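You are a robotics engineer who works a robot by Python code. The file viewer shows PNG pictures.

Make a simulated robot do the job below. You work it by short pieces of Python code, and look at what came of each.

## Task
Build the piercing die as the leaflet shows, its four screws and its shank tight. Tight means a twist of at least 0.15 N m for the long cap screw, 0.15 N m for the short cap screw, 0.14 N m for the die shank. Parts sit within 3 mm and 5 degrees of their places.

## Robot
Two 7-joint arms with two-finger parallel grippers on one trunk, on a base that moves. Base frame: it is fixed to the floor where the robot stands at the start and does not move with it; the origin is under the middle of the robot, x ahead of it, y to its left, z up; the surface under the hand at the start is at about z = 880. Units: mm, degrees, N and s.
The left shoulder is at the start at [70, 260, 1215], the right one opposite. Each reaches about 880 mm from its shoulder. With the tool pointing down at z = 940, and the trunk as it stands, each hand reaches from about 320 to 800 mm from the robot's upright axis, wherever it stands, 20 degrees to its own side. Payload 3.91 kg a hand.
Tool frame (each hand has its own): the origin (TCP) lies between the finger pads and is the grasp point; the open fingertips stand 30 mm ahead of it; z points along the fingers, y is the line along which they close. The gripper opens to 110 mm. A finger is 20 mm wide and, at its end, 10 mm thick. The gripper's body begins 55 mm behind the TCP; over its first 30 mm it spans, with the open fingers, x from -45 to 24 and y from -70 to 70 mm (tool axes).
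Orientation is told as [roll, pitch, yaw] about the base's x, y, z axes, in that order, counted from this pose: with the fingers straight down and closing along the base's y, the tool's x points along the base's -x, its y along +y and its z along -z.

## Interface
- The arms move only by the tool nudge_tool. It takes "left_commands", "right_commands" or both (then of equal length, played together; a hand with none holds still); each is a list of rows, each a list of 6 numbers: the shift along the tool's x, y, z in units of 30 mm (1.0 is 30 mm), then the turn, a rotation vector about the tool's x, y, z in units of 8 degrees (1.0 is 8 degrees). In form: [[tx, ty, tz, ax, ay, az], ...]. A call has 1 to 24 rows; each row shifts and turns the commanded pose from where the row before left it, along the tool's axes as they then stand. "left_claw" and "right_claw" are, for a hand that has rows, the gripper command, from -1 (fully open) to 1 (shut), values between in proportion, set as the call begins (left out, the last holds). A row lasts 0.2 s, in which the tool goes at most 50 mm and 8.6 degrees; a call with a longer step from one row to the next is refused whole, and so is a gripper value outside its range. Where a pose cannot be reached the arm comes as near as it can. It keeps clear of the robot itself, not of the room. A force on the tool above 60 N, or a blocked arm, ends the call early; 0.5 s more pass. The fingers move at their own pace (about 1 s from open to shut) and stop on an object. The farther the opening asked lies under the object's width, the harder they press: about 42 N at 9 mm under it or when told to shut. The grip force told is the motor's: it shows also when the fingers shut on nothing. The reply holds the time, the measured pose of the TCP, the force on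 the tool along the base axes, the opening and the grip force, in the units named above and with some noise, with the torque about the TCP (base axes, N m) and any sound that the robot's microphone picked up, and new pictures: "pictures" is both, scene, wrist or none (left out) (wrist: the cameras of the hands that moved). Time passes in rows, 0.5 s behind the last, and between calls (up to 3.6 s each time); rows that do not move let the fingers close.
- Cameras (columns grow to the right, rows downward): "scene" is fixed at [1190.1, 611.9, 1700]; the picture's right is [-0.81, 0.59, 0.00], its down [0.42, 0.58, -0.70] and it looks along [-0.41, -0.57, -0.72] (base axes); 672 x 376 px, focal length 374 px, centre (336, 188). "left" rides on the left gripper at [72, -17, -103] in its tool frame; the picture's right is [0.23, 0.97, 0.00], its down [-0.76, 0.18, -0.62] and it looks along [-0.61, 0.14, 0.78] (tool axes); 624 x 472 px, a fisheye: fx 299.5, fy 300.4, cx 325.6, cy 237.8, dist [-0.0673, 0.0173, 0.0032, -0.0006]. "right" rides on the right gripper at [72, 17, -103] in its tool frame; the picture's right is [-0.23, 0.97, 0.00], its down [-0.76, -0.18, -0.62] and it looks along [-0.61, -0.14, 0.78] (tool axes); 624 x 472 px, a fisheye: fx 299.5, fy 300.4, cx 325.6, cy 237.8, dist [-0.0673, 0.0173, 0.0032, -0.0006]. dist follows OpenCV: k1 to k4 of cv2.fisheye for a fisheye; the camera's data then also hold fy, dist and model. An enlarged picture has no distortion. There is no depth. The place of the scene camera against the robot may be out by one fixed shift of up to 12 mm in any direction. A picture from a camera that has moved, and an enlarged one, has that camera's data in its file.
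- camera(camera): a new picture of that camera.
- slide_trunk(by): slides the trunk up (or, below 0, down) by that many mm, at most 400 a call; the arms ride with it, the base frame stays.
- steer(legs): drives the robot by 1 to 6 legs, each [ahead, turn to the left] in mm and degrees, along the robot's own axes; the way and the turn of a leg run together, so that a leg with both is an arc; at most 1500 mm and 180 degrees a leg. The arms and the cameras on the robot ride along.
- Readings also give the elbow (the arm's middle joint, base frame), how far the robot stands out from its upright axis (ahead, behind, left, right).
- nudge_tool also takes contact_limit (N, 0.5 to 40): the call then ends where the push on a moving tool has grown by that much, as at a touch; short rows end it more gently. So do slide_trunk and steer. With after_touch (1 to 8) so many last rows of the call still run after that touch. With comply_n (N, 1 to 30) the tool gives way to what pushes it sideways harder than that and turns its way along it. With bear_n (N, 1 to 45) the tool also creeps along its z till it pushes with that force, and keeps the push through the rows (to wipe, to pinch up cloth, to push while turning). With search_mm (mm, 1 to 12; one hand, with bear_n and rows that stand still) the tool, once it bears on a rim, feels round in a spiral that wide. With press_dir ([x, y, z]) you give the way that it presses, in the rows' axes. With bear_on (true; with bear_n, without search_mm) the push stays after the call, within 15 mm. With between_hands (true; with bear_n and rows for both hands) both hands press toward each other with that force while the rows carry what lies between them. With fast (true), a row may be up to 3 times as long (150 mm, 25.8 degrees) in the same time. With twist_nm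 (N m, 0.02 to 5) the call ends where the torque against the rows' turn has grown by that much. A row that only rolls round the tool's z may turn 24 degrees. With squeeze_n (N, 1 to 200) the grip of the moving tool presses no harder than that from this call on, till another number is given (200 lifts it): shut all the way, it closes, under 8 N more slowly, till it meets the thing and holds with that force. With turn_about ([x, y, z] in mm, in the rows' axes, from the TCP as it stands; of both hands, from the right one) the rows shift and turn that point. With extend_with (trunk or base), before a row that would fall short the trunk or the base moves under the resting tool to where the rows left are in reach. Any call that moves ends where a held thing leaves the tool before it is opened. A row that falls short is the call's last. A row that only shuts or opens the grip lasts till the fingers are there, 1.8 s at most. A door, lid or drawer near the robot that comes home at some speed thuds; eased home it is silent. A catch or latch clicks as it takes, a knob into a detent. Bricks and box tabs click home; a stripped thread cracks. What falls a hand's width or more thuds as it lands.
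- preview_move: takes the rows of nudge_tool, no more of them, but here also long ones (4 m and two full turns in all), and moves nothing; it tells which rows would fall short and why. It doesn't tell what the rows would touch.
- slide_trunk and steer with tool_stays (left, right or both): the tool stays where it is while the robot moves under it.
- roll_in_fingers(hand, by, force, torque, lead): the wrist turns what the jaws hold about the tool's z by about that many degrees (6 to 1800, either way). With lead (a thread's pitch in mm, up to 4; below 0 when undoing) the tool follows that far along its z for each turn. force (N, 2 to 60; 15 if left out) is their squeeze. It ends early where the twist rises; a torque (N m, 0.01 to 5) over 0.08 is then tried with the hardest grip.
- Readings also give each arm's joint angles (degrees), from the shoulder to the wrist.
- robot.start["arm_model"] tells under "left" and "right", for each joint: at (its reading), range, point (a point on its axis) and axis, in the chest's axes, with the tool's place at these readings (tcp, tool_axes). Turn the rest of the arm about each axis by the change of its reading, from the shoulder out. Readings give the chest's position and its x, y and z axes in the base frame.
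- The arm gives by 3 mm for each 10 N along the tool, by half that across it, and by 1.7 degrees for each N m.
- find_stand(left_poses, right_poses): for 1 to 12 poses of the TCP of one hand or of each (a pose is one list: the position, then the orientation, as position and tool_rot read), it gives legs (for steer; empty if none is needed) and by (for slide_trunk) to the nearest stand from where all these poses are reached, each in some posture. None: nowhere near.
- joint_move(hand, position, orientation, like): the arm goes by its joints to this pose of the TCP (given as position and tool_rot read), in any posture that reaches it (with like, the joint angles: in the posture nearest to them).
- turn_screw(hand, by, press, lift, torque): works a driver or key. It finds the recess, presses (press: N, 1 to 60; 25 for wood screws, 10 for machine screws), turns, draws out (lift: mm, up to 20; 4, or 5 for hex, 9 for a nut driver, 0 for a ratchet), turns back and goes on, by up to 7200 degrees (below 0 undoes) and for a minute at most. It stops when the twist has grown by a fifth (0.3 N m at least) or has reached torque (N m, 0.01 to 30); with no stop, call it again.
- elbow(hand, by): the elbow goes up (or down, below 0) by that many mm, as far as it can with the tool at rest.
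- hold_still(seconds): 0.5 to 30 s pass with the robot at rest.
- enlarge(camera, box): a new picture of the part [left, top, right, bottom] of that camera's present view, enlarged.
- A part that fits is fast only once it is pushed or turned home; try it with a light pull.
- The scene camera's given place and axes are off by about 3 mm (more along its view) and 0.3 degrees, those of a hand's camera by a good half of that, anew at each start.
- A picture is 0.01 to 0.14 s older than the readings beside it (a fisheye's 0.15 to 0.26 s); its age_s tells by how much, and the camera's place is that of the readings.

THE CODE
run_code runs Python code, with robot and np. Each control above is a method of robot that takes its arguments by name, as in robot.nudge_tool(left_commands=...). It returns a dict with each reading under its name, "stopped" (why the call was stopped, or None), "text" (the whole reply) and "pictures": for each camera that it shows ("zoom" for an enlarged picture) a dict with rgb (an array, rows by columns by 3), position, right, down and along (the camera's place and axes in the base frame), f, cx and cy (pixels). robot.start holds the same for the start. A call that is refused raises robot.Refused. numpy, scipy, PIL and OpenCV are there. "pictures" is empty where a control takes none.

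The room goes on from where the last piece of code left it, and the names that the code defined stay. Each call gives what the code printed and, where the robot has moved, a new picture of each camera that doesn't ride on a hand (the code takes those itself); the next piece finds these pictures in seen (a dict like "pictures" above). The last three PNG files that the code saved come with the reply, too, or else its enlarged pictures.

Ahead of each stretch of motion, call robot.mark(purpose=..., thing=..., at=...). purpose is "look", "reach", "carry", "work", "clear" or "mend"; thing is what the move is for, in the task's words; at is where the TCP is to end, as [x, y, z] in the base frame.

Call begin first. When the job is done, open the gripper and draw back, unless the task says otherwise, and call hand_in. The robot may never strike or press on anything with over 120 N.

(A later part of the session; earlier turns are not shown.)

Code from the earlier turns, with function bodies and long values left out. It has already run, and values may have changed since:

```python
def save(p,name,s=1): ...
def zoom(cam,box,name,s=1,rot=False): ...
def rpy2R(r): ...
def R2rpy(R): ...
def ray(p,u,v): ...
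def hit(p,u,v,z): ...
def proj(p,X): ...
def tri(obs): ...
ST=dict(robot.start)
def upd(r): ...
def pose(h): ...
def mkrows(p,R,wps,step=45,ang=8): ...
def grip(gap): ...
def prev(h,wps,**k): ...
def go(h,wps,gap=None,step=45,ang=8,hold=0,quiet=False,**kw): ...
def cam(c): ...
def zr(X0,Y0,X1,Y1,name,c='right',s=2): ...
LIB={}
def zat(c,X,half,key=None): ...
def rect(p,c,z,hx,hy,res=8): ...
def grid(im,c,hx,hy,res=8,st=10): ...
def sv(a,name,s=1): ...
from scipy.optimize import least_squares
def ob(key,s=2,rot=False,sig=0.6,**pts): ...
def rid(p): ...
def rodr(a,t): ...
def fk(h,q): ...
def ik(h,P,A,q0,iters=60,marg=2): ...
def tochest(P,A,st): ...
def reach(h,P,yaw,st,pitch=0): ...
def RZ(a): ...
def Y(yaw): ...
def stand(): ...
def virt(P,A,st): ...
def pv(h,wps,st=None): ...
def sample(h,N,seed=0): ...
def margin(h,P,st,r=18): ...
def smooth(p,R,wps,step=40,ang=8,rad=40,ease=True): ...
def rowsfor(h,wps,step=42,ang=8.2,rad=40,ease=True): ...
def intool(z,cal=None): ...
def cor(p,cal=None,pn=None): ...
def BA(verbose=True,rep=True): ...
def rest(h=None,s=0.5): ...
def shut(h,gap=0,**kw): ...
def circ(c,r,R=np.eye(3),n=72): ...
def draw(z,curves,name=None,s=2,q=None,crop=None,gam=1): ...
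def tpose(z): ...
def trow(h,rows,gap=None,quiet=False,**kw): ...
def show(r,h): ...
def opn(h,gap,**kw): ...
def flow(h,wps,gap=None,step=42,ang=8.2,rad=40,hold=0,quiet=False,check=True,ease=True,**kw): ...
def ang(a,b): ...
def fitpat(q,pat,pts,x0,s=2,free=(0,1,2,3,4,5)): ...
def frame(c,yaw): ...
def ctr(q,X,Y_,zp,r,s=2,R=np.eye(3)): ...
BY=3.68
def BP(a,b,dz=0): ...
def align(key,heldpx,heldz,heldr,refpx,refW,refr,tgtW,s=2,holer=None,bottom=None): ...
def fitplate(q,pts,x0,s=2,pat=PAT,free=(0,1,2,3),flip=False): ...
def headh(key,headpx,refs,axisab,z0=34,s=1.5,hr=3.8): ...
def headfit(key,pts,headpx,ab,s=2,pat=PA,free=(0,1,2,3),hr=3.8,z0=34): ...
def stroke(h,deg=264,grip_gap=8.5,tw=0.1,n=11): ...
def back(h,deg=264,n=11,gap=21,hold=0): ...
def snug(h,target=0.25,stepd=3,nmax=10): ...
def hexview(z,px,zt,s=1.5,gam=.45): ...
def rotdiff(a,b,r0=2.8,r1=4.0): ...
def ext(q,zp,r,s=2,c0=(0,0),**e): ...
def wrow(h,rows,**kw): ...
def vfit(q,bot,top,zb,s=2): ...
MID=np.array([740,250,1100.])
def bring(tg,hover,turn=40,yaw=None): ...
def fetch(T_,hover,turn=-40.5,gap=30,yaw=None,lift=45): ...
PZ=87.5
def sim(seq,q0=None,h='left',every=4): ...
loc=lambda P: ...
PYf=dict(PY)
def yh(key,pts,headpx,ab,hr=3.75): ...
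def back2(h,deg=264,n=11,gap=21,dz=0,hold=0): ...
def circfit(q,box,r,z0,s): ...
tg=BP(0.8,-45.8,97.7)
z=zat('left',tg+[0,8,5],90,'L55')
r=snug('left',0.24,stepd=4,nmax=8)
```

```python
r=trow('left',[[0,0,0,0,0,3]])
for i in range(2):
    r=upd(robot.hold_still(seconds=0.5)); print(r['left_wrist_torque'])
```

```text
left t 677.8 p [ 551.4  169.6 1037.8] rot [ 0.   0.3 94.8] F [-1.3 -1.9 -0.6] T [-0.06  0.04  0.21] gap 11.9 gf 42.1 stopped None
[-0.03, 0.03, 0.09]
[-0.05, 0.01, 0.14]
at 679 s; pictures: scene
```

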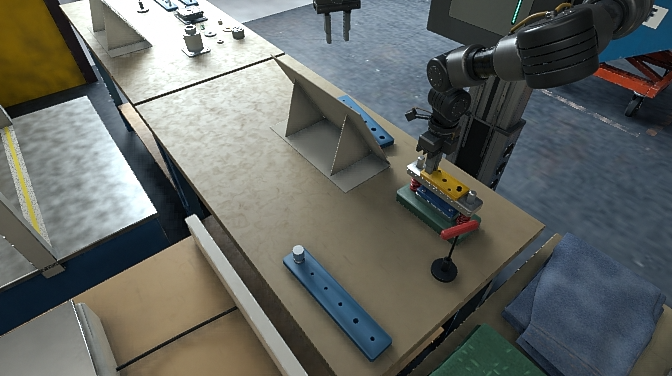

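```python
q=cor(LIB['L50'])
for zt in (938,940,942): print(zt,ext(q,zt,13.3,c0=(955,135),l=485,t=711,b=1021),ctr(cor(LIB['S37']),463.5,73,zt,13.3))
SH=np.array([955.3,134.6,938.5]); T=SH+[0,0,12]; ys=-26
p,R=pose('left')
robot.mark(purpose='clear',thing='short cap screw',at=[float(p[0]),float(p[1]),float(p[2]+45)])
opn('left',21)
robot.mark(purpose='reach',thing='die shank',at=[float(v) for v in T])
flow('left',[(p+[0,0,55],Y(-250),22),(MID,Y(-148))],quiet=True)
r=upd(robot.steer(legs=[[0,-39]],tool_stays='left')); print(r['robot x, y, heading'],r['stopped'])
flow('left',[(T+[-15,10,95],Y(ys-18),45),(T+[0,0,36],Y(ys))],gap=46,hold=2)
z=zat('left',SH-[0,0,15],80,'L56'); draw(z,[circ(SH,13.3)],'a.png',s=2,gam=0.9)
z2=zat('scene',BP(0,0,PZ+10),22,'S42'); draw(z2,[],'b.png',s=2,gam=0.7)
```

```text
938 [958.76 134.28 938.  ] [954.34 134.49 938.  ]
940 [957.58 135.67 940.  ] [954.96 135.76 940.  ]
942 [956.4  137.05 942.  ] [955.58 137.03 942.  ]
[166.4, 29.3, -34.4] None
left t 693.7 p [955.1 133.8 987.4] rot [ -0.2  -0.1 -25.8] F [ 0.12  0.11 -0.16] T [ 0.03  0.02 -0.05] gap 45.9 gf 0.1 stopped None
    from [ 742.4  243.9 1100.6] [   0.1   -0.1 -148.6] err [-0.2 -0.8  0.9] q [  79.   40. -108.   40.  -66.   13.  103.] chest z 1406.1
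at 694 s; pictures: scene, a.png, b.png
```

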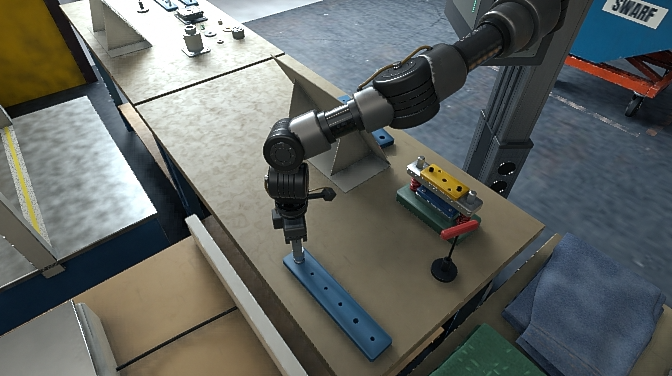

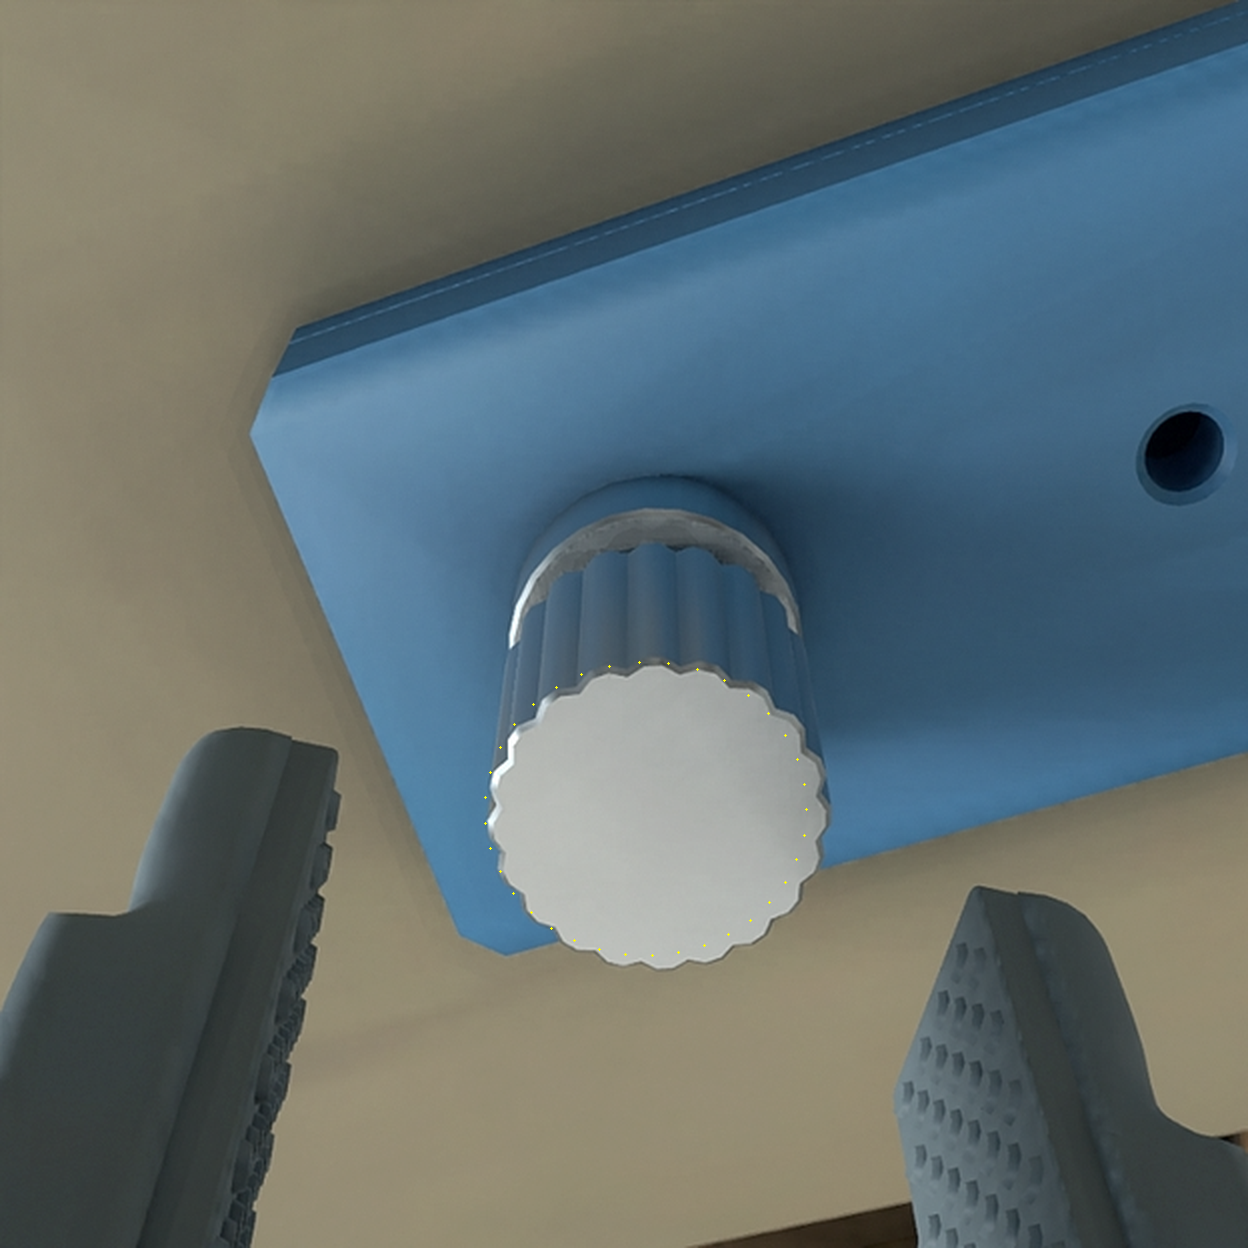

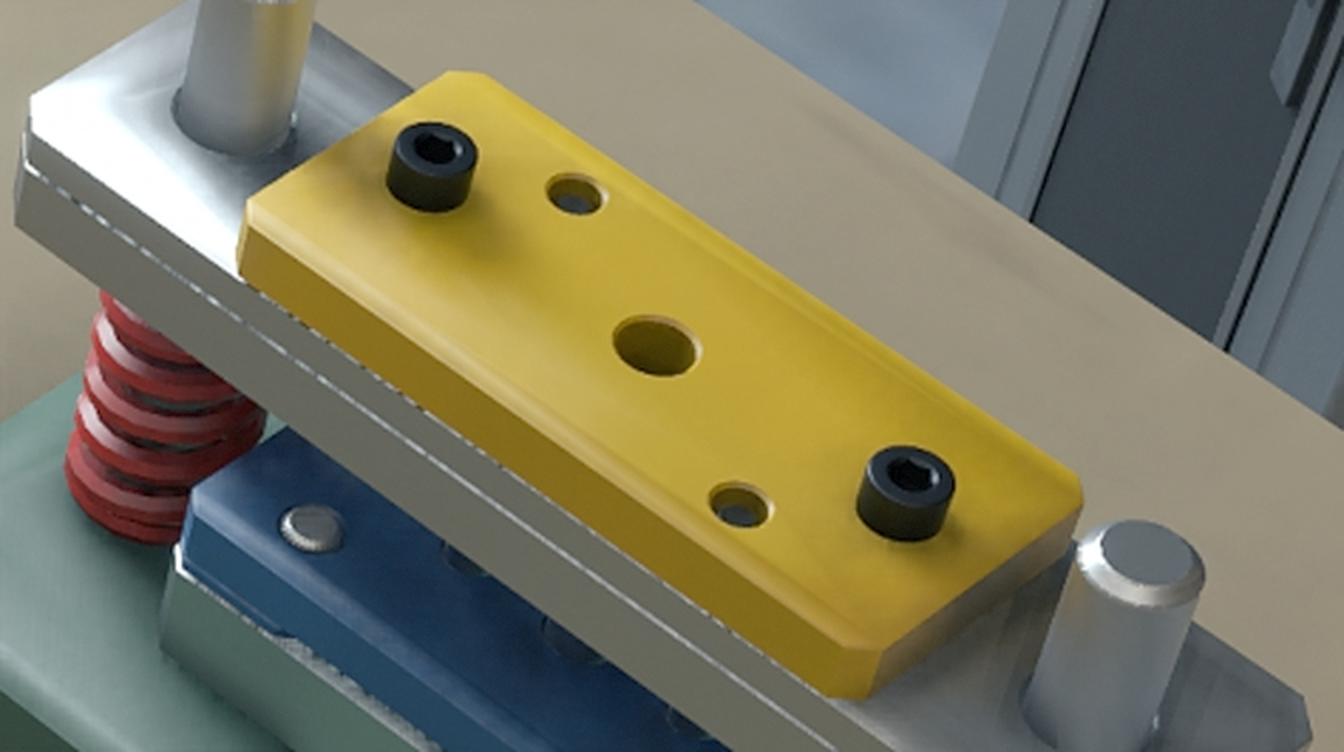

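```python
z=LIB['L56'];q=cor(z);qi=intool(z);tp,tR=z['tp'],z['tR']; qs=cor(LIB['S37'])
def box(q,c,r): p=proj(q,circ(c,r))*2; return np.r_[p.min(0),p.max(0)]
for zt in (936,938,940,942):
    o=least_squares(lambda v:box(q,[v[0],v[1],zt],v[2])-[488,658,831,970],[955,135,14]); o2=least_squares(lambda v:box(qs,[v[0],v[1],zt],v[2])-[381,3,546,143],[955,135,14])
    c=np.r_[o.x[:2],zt]
    print(zt,o.x,o2.x,'tool',tR.T@(c-tp),[box(q,[c[0],c[1],zb],o.x[2]).round() for zb in (893,895)])
print('ss1 hole',[ctr(q,1186,454.5,zz,5) for zz in (893,895,897)])
```

```text
936 [957.31 135.33  14.44] [953.71 133.22  13.97] tool [-1.24  2.52 51.39] [array([512., 480., 798., 758.]), array([511., 487., 800., 766.])]
938 [956.31 135.52  14.25] [954.33 134.49  13.93] tool [-0.25  2.25 49.39] [array([514., 471., 797., 747.]), array([513., 478., 798., 756.])]
940 [955.31 135.72  14.06] [954.95 135.75  13.89] tool [ 0.73  1.98 47.39] [array([515., 463., 795., 736.]), array([514., 469., 796., 745.])]
942 [954.31 135.91  13.87] [955.57 137.02  13.85] tool [ 1.71  1.72 45.39] [array([516., 454., 793., 726.]), array([515., 460., 795., 734.])]
ss1 hole [array([952.08, 188.42, 893.  ]), array([951.35, 188.03, 895.  ]), array([950.63, 187.64, 897.  ])]
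at 694 s; pictures: none, as the robot has not moved
```

```python
T=np.array([955.2,135.8,952.3])
flow('left',[(T,Y(ys))],hold=2,step=25)
z=zat('left',T-[0,0,20],80,'L57'); qi=intool(z)
draw(z,[circ([0,0,12],14)],'a.png',s=2,q=qi,gam=0.9)
```

```text
left t 694.7 p [954.5 136.2 951.6] rot [  0.3  -0.1 -26.5] F [ 0.24 -0.04 -0.07] T [-0.02 -0.01  0.02] gap 45.9 gf 0.1 stopped None
    from [955.1 133.8 987.4] [ -0.2  -0.1 -25.8] err [-0.7  0.4 -0.7] q [  75.   37. -112.   35.  -61.   17.  103.] chest z 1406.2
at 695 s; pictures: scene, a.png
```

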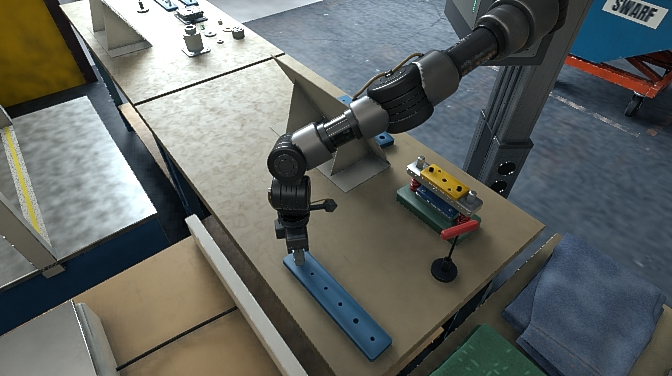

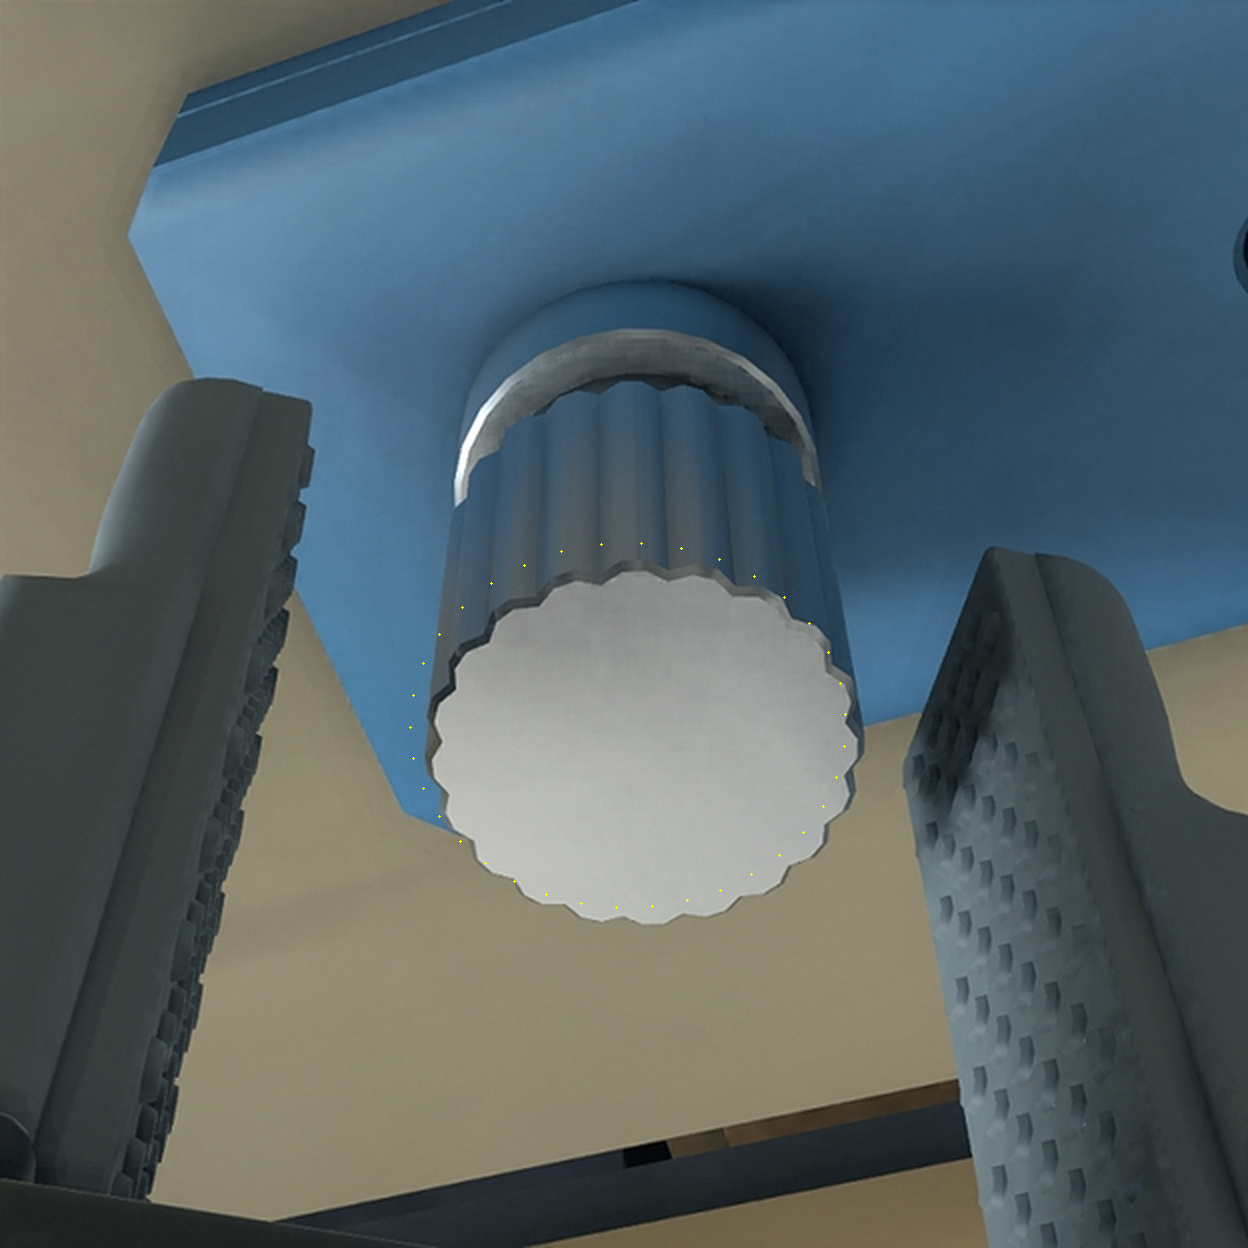

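```python
c,e=circfit(qi,[426,560,865,926],14,12,2); print(c,e,box(qi,c+[0,0,44],14))
r=trow('left',[[c[0],c[1],0],[0,0,0],[0,0,0],[0,0,0]],gap=0)
print(grip(0))
z=zat('left',T-[0,0,20],80,'L58'); qi=intool(z)
draw(z,[circ([0,0,12],14)],'a.png',s=2,q=qi,gam=0.9)
```

```text
[ 0.01  1.12 10.31] 0.4202158276800674 [464.43 274.4  815.   597.38]
left t 695.5 p [956.6 136.8 950.8] rot [  0.3  -0.1 -26.5] F [ 0.3  -0.3  -0.33] T [ 0.    0.03 -0.01] gap 27.0 gf 42.2 stopped None
1.0
at 696 s; pictures: scene, a.png
```

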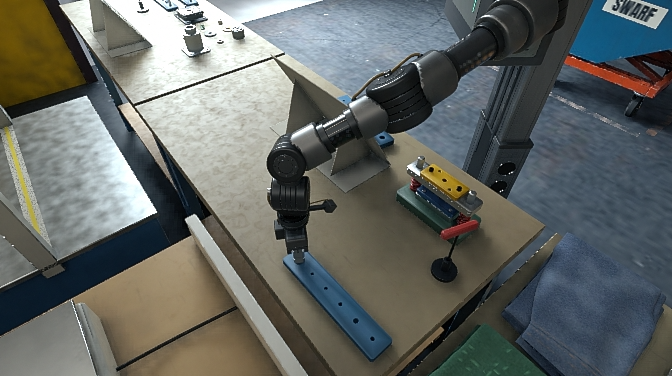

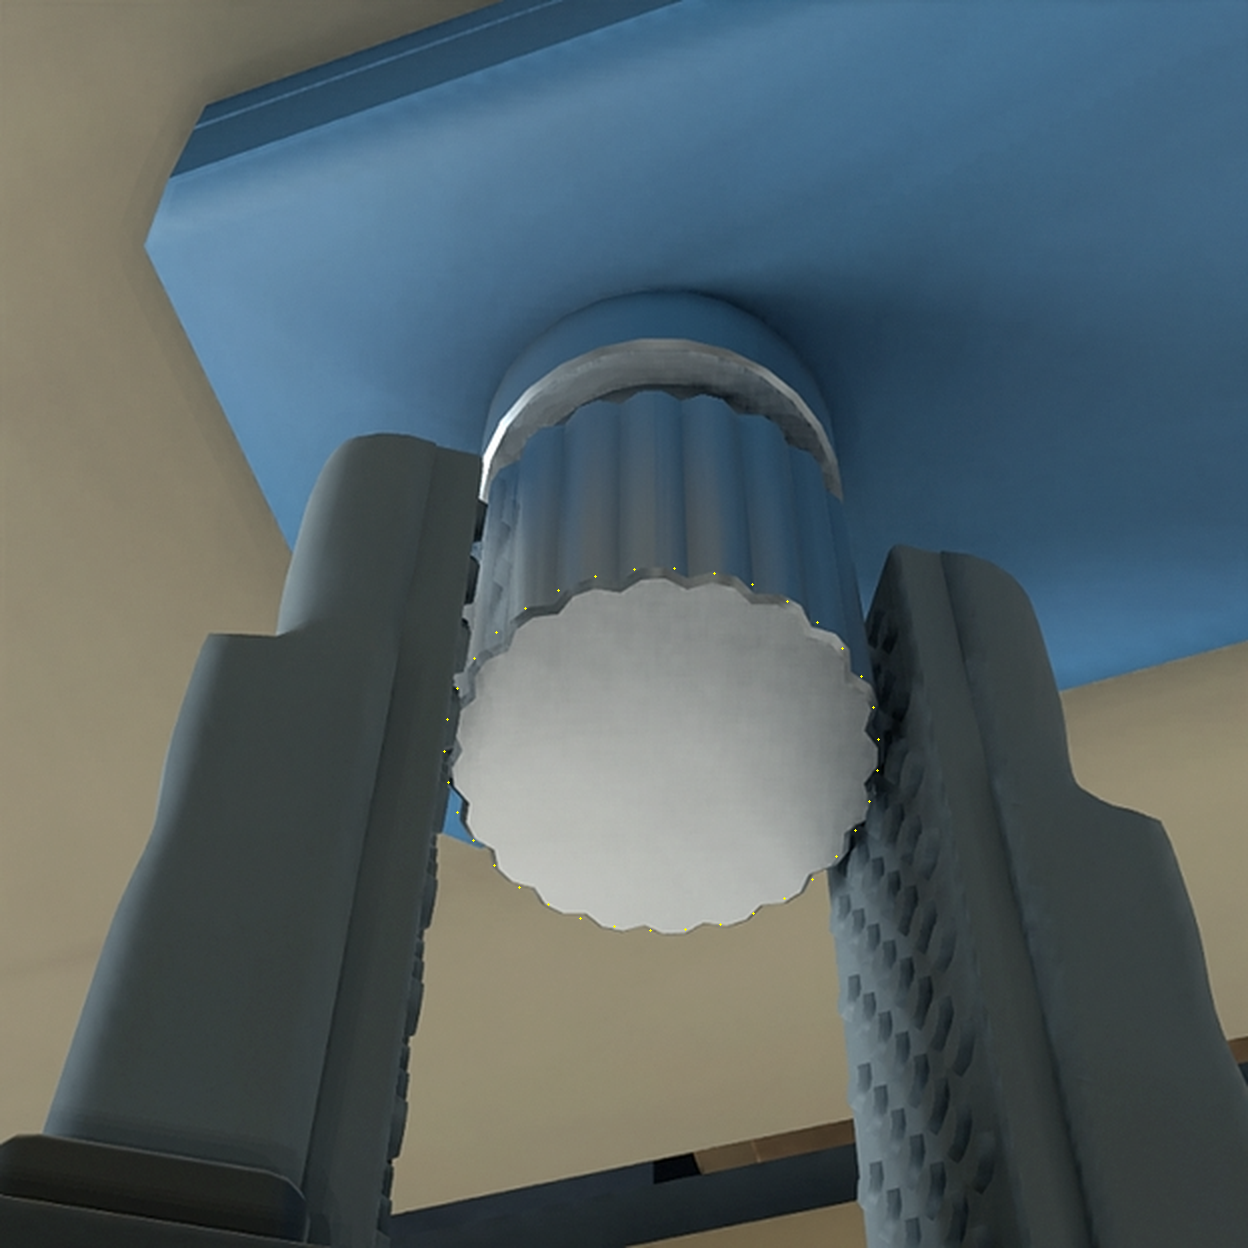

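```python
tg=BP(1.0,-0.3,97.7)
robot.mark(purpose='carry',thing='die shank',at=[float(tg[0]),float(tg[1]),1070.])
bring(tg,76,turn=39.5,yaw=ys)
z=zat('left',tg+[0,0,25],110,'L59'); draw(z,[circ(tg,6.8)],'a.png',s=2,gam=0.8)
z2=zat('scene',tg+[0,0,20],20,'S43'); draw(z2,[circ(tg,6.8)],'b.png',s=2,gam=0.7)
```

```text
[168.9, 30.1, 6.1] None
left t 707.8 p [ 549.2  216.3 1083.7] rot [  0.1  -0.1 -25.8] F [-0.06 -0.11 -1.92] T [-0.01  0.01 -0.03] gap 27.0 gf 41.9 stopped None
    from [ 734.7  258.6 1101.7] [ -0.1   0.1 -24.7] err [-0.67 -0.33  0.7 ] q [  95.   20. -111.  126.  -71.   -7.  162.] chest z 1404.7
at 708 s; pictures: scene, a.png, b.png
```

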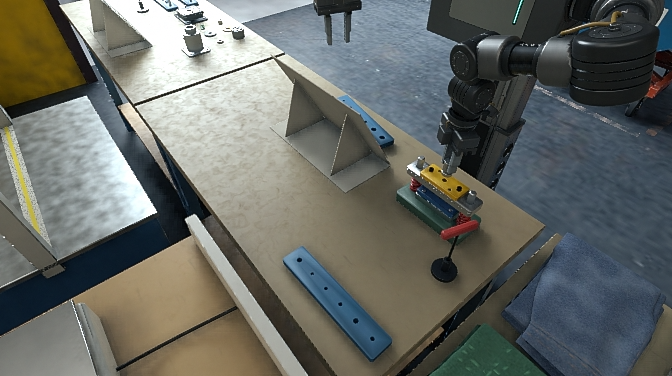

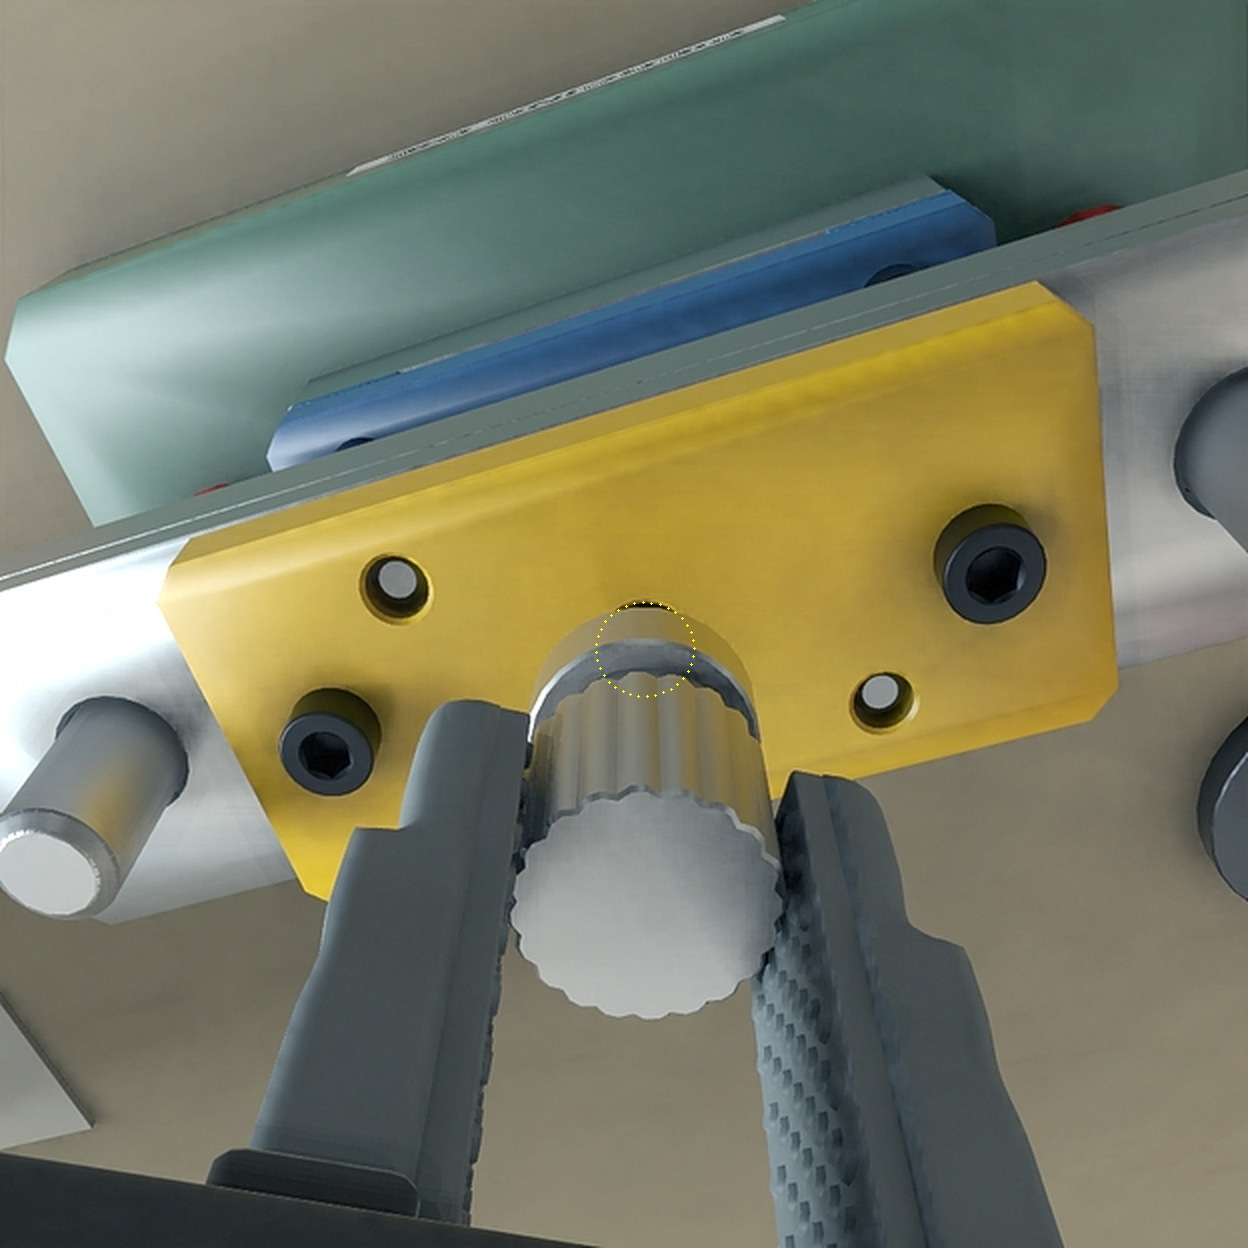

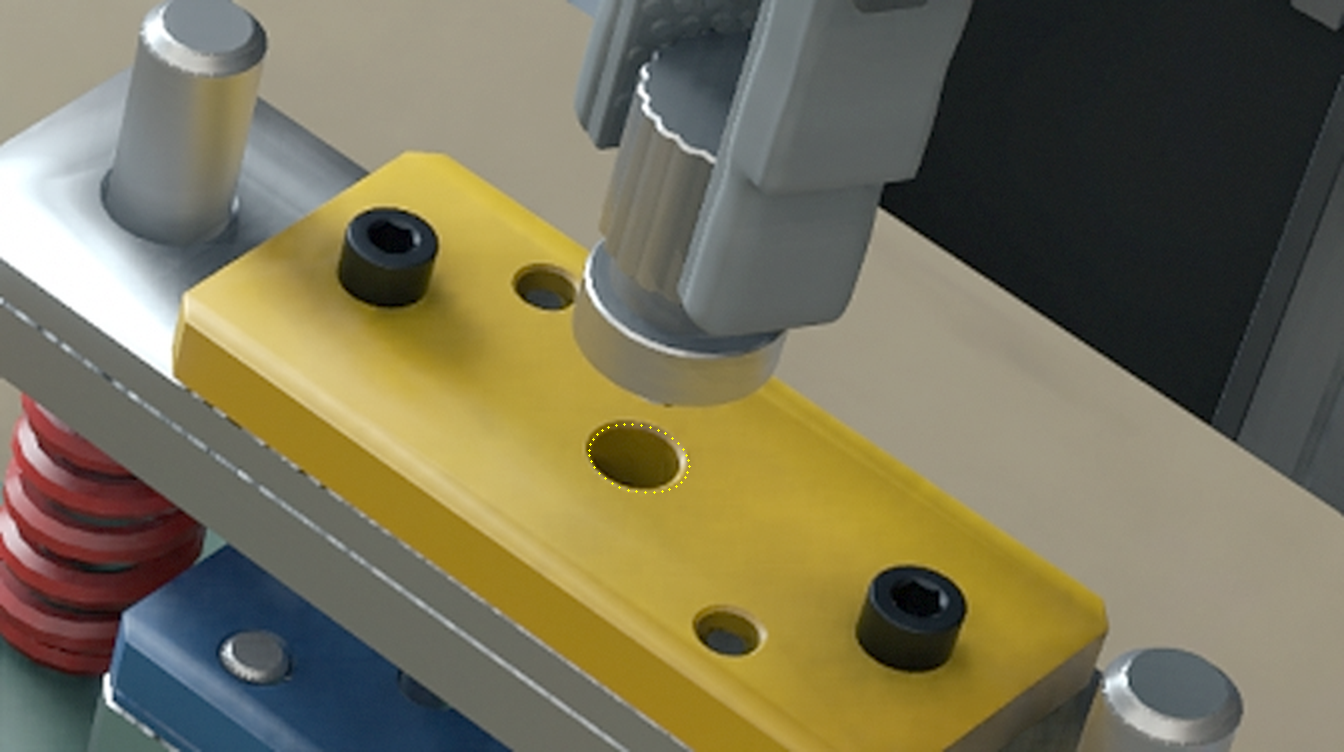

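```python
z=LIB['L59'];q=cor(z);qi=intool(z);tp,tR=z['tp'],z['tR']
PYf.update(hL=(0,46,3.75,8),hR=(0,-46,3.75,8))
xp,Rp,e=fitplate(q,dict(pR=(396.5,589),pL=(884,702.5),hL=(996,574),hR=(325,754)),[*BP(0,0,97.7),BY],pat=PYf)
print(xp,e)
hole=tR.T@(xp[:3]-tp); print(hole,box(qi,hole,6.8))
top,e=circfit(qi,[511,786,783,1020],14,11,2); print(top,e)
for L in (54,55,56): print(L,ext(qi,L,14,t=606,m=646))
```

```text
[ 548.73  217.   1008.11    3.13    0.      0.  ] 2.183564494889424
[ 0.86  0.3  75.59] [596.59 597.27 695.73 692.04]
[-0.75  0.44 13.04] 2.1287497850776163
54 [ 0.93  0.15 54.  ]
55 [ 0.55  0.24 55.  ]
56 [ 0.16  0.34 56.  ]
at 708 s; pictures: none, as the robot has not moved
```

```python
r=trow('left',[[0.3,0.05,3],[0,0,3],[0,0,2],[0,0,2]]+[[0,0,1.0]]*8,contact_limit=6)
print(ST['left_position'],ST['left_wrist_force'],ST['left_joint angles'])
z=zat('left',tg+[0,0,20],110,'L60'); draw(z,[],'a.png',s=2,gam=0.8)
z2=zat('scene',tg+[0,0,20],20,'S44'); draw(z2,[circ(tg,14)],'b.png',s=2,gam=0.7)
```

```text
left t 710.4 p [ 549.4  217.6 1068.9] rot [  0.1   0.1 -25.8] F [ 0.  -0.8 -2.9] T [ 0.08  0.13 -0.03] gap 27.0 gf 42.2 stopped stopped in row 10 (left hand): the force on the tool changed by as much as was asked; the commanded pose now lies on the row's line, as far along as the tool got
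    stopped in row 10 (left hand): the force on the tool changed by as much as was asked; the commanded pose now lies on the row's line, as far along as the tool got
[549.4, 217.6, 1068.9] [0.0, -0.8, -2.9] [94.4, 19.8, -112.9, 124.3, -70.0, -8.3, 160.5]
at 710 s; pictures: scene, a.png, b.png
```

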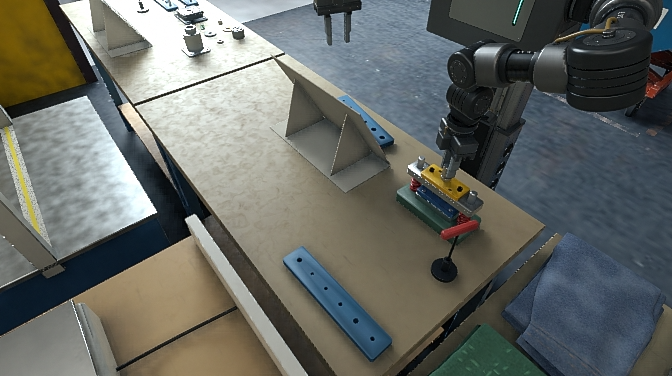

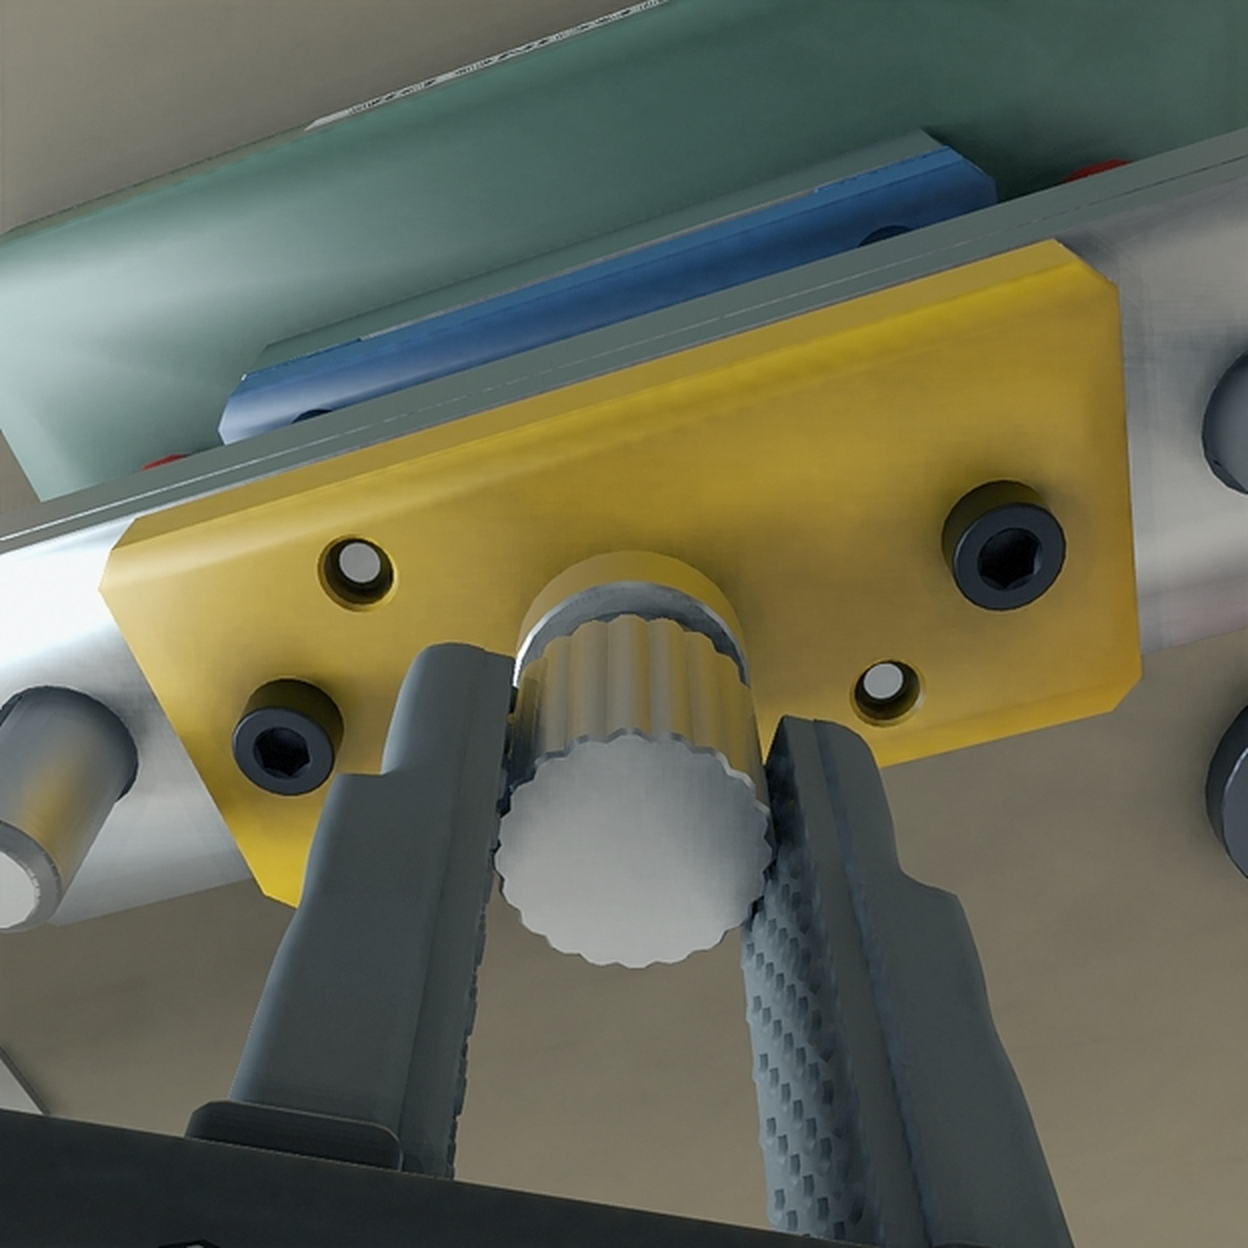

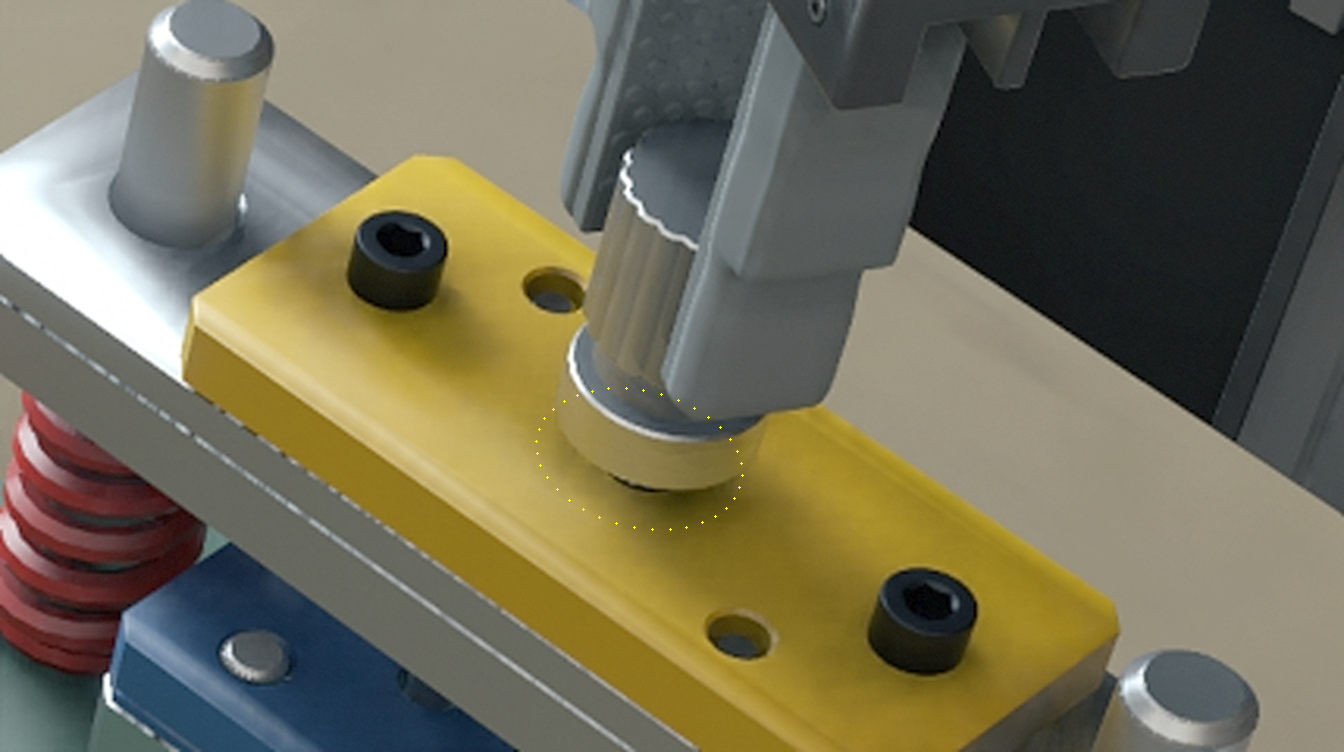

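```python
robot.mark(purpose='work',thing='die shank',at=[549.5,217.0,1063.0])
r=trow('left',[[0,0,1.8]]+[[0,0,0,0,0,24]]*13,twist_nm=0.2); print(r['left_joint angles'])
z2=zat('scene',tg+[0,0,20],20,'S45'); draw(z2,[circ(tg,14)],'b.png',s=2,gam=0.7)
```

```text
left t 713.9 p [ 549.3  218.4 1067.4] rot [ 0.  -0.3 21.8] F [ 1.2  2.2 -1.9] T [ 0.1  -0.02  0.  ] gap 27.0 gf 42.2 stopped None
[100.3, 16.8, -122.8, 124.6, -59.8, -8.1, -151.1]
at 714 s; pictures: scene, b.png
```

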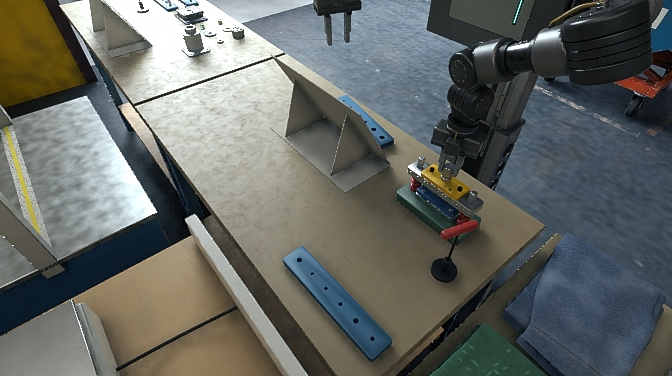

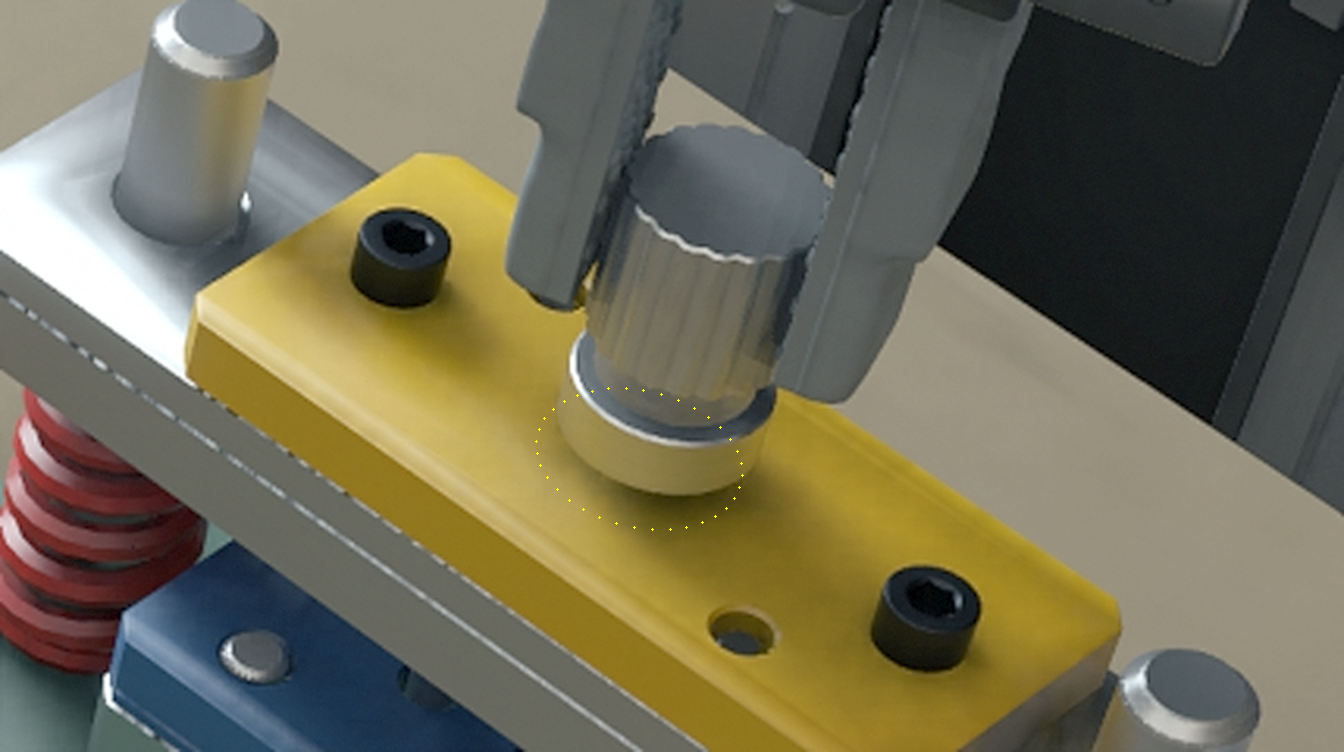

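```python
for i in range(3):
    r=back2('left',deg=312,n=13,gap=37); show(r,'left')
    r=stroke('left',deg=312,n=13,grip_gap=20,tw=0.2)
    if r['stopped']: break
z2=zat('scene',tg+[0,0,20],20,'S46'); draw(z2,[circ(tg,14)],'b.png',s=2,gam=0.7)
```

```text
left t 717.6 p [ 549.3  217.2 1067.5] rot [  0.1  -0.1 -26.1] F [ 0.3 -0.8  0.3] T [-0.01 -0.01  0.03] gap 37.2 gf 0.1 stopped None
grip (27.6, 33.4, [-1.0, 0.1, 0.5]) j7 159.6 -> -151.5
left t 721.5 p [ 548.3  217.  1064.5] rot [ 0.  -0.1 22.1] F [-1.6 -0.9  0.5] T [0.02 0.02 0.03] gap 27.2 gf 33.1 stopped None
left t 725.5 p [ 551.7  216.8 1067.6] rot [  0.2   0.  -25.9] F [ 0.  -0.5 -0.8] T [0.01 0.   0.  ] gap 37.0 gf 0.1 stopped None
grip (27.5, 33.3, [-0.4, 0.5, -0.3]) j7 159.9 -> -151.6
left t 729.4 p [ 549.3  217.7 1065.5] rot [ 0.   0.  22.1] F [-0.9 -2.   0.4] T [ 0.02 -0.03  0.01] gap 27.5 gf 33.3 stopped None
left t 733.2 p [ 550.7  217.1 1067.2] rot [  0.1  -0.2 -25.8] F [-0.4  0.2  0.4] T [ 0.01 -0.05 -0.01] gap 37.4 gf 0.0 stopped None
grip (27.3, 33.4, [0.8, -1.2, 0.2]) j7 159.3 -> -151.6
left t 737.3 p [ 550.6  216.9 1065.3] rot [ 0.1 -0.1 22. ] F [-1.   3.3  0.6] T [ 0.03 -0.06 -0.03] gap 27.3 gf 33.1 stopped None
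at 737 s; pictures: scene, b.png
```

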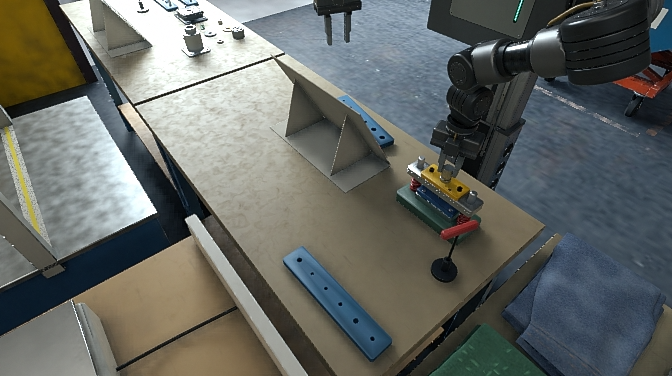

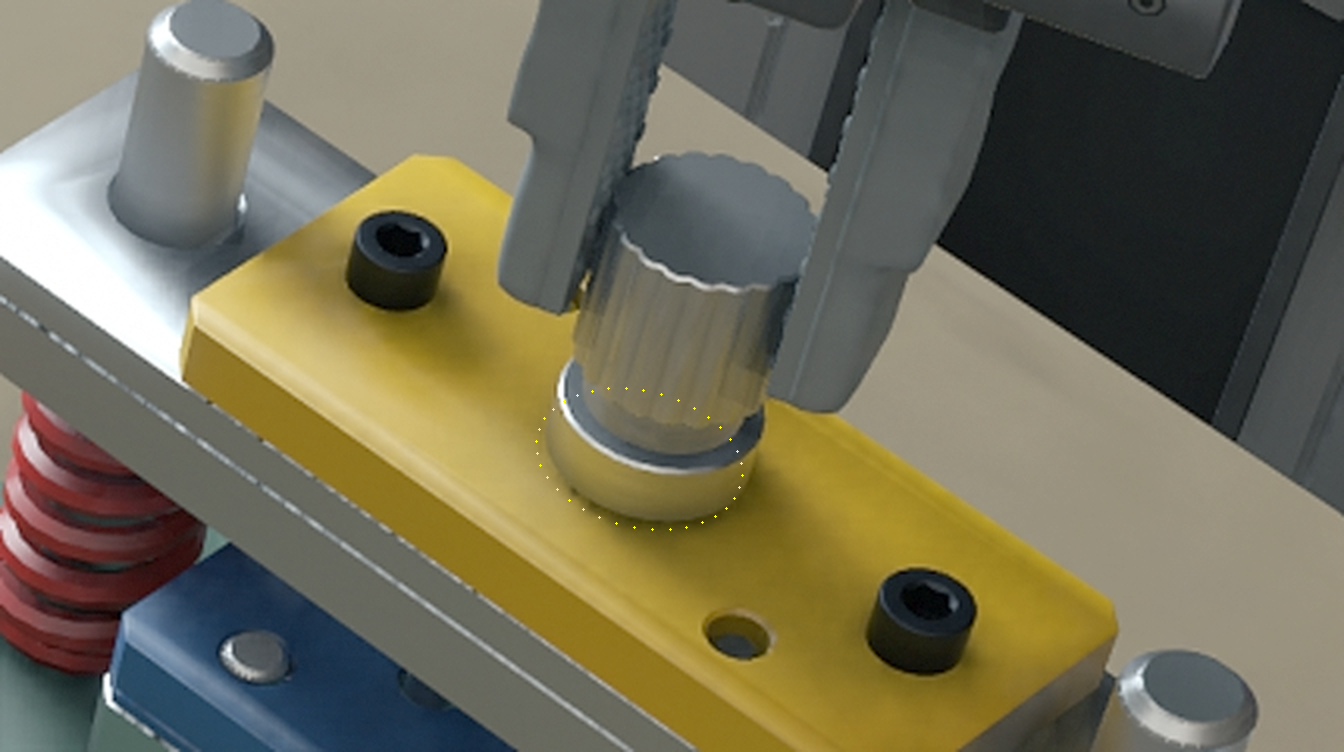

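```python
r=back2('left',deg=312,n=13,gap=37,dz=2); show(r,'left')
r=stroke('left',deg=312,n=24,grip_gap=17,tw=0.2)
z2=zat('scene',tg+[0,0,20],20,'S47'); draw(z2,[circ(tg,14)],'b.png',s=2,gam=0.7)
```

```text
left t 741.1 p [ 549.8  218.  1065.3] rot [  0.1  -0.3 -25.8] F [ 0.2 -0.3 -0.7] T [ 0.01 -0.02 -0.02] gap 37.2 gf 0.1 stopped None
grip (27.1, 41.6, [-1.1, -1.2, -0.7]) j7 159.4 -> -27.5
left t 745.6 p [ 550.1  217.1 1063.6] rot [  0.1   0.1 146.9] F [ 0.4 -0.4 -0.2] T [-0.06 -0.07 -0.26] gap 26.8 gf 40.6 stopped stopped in row 16 (left hand): the torque grew by the amount asked; the commanded pose is now the measured one
    stopped in row 16 (left hand): the torque grew by the amount asked; the commanded pose is now the measured one
at 746 s; pictures: scene, b.png
```

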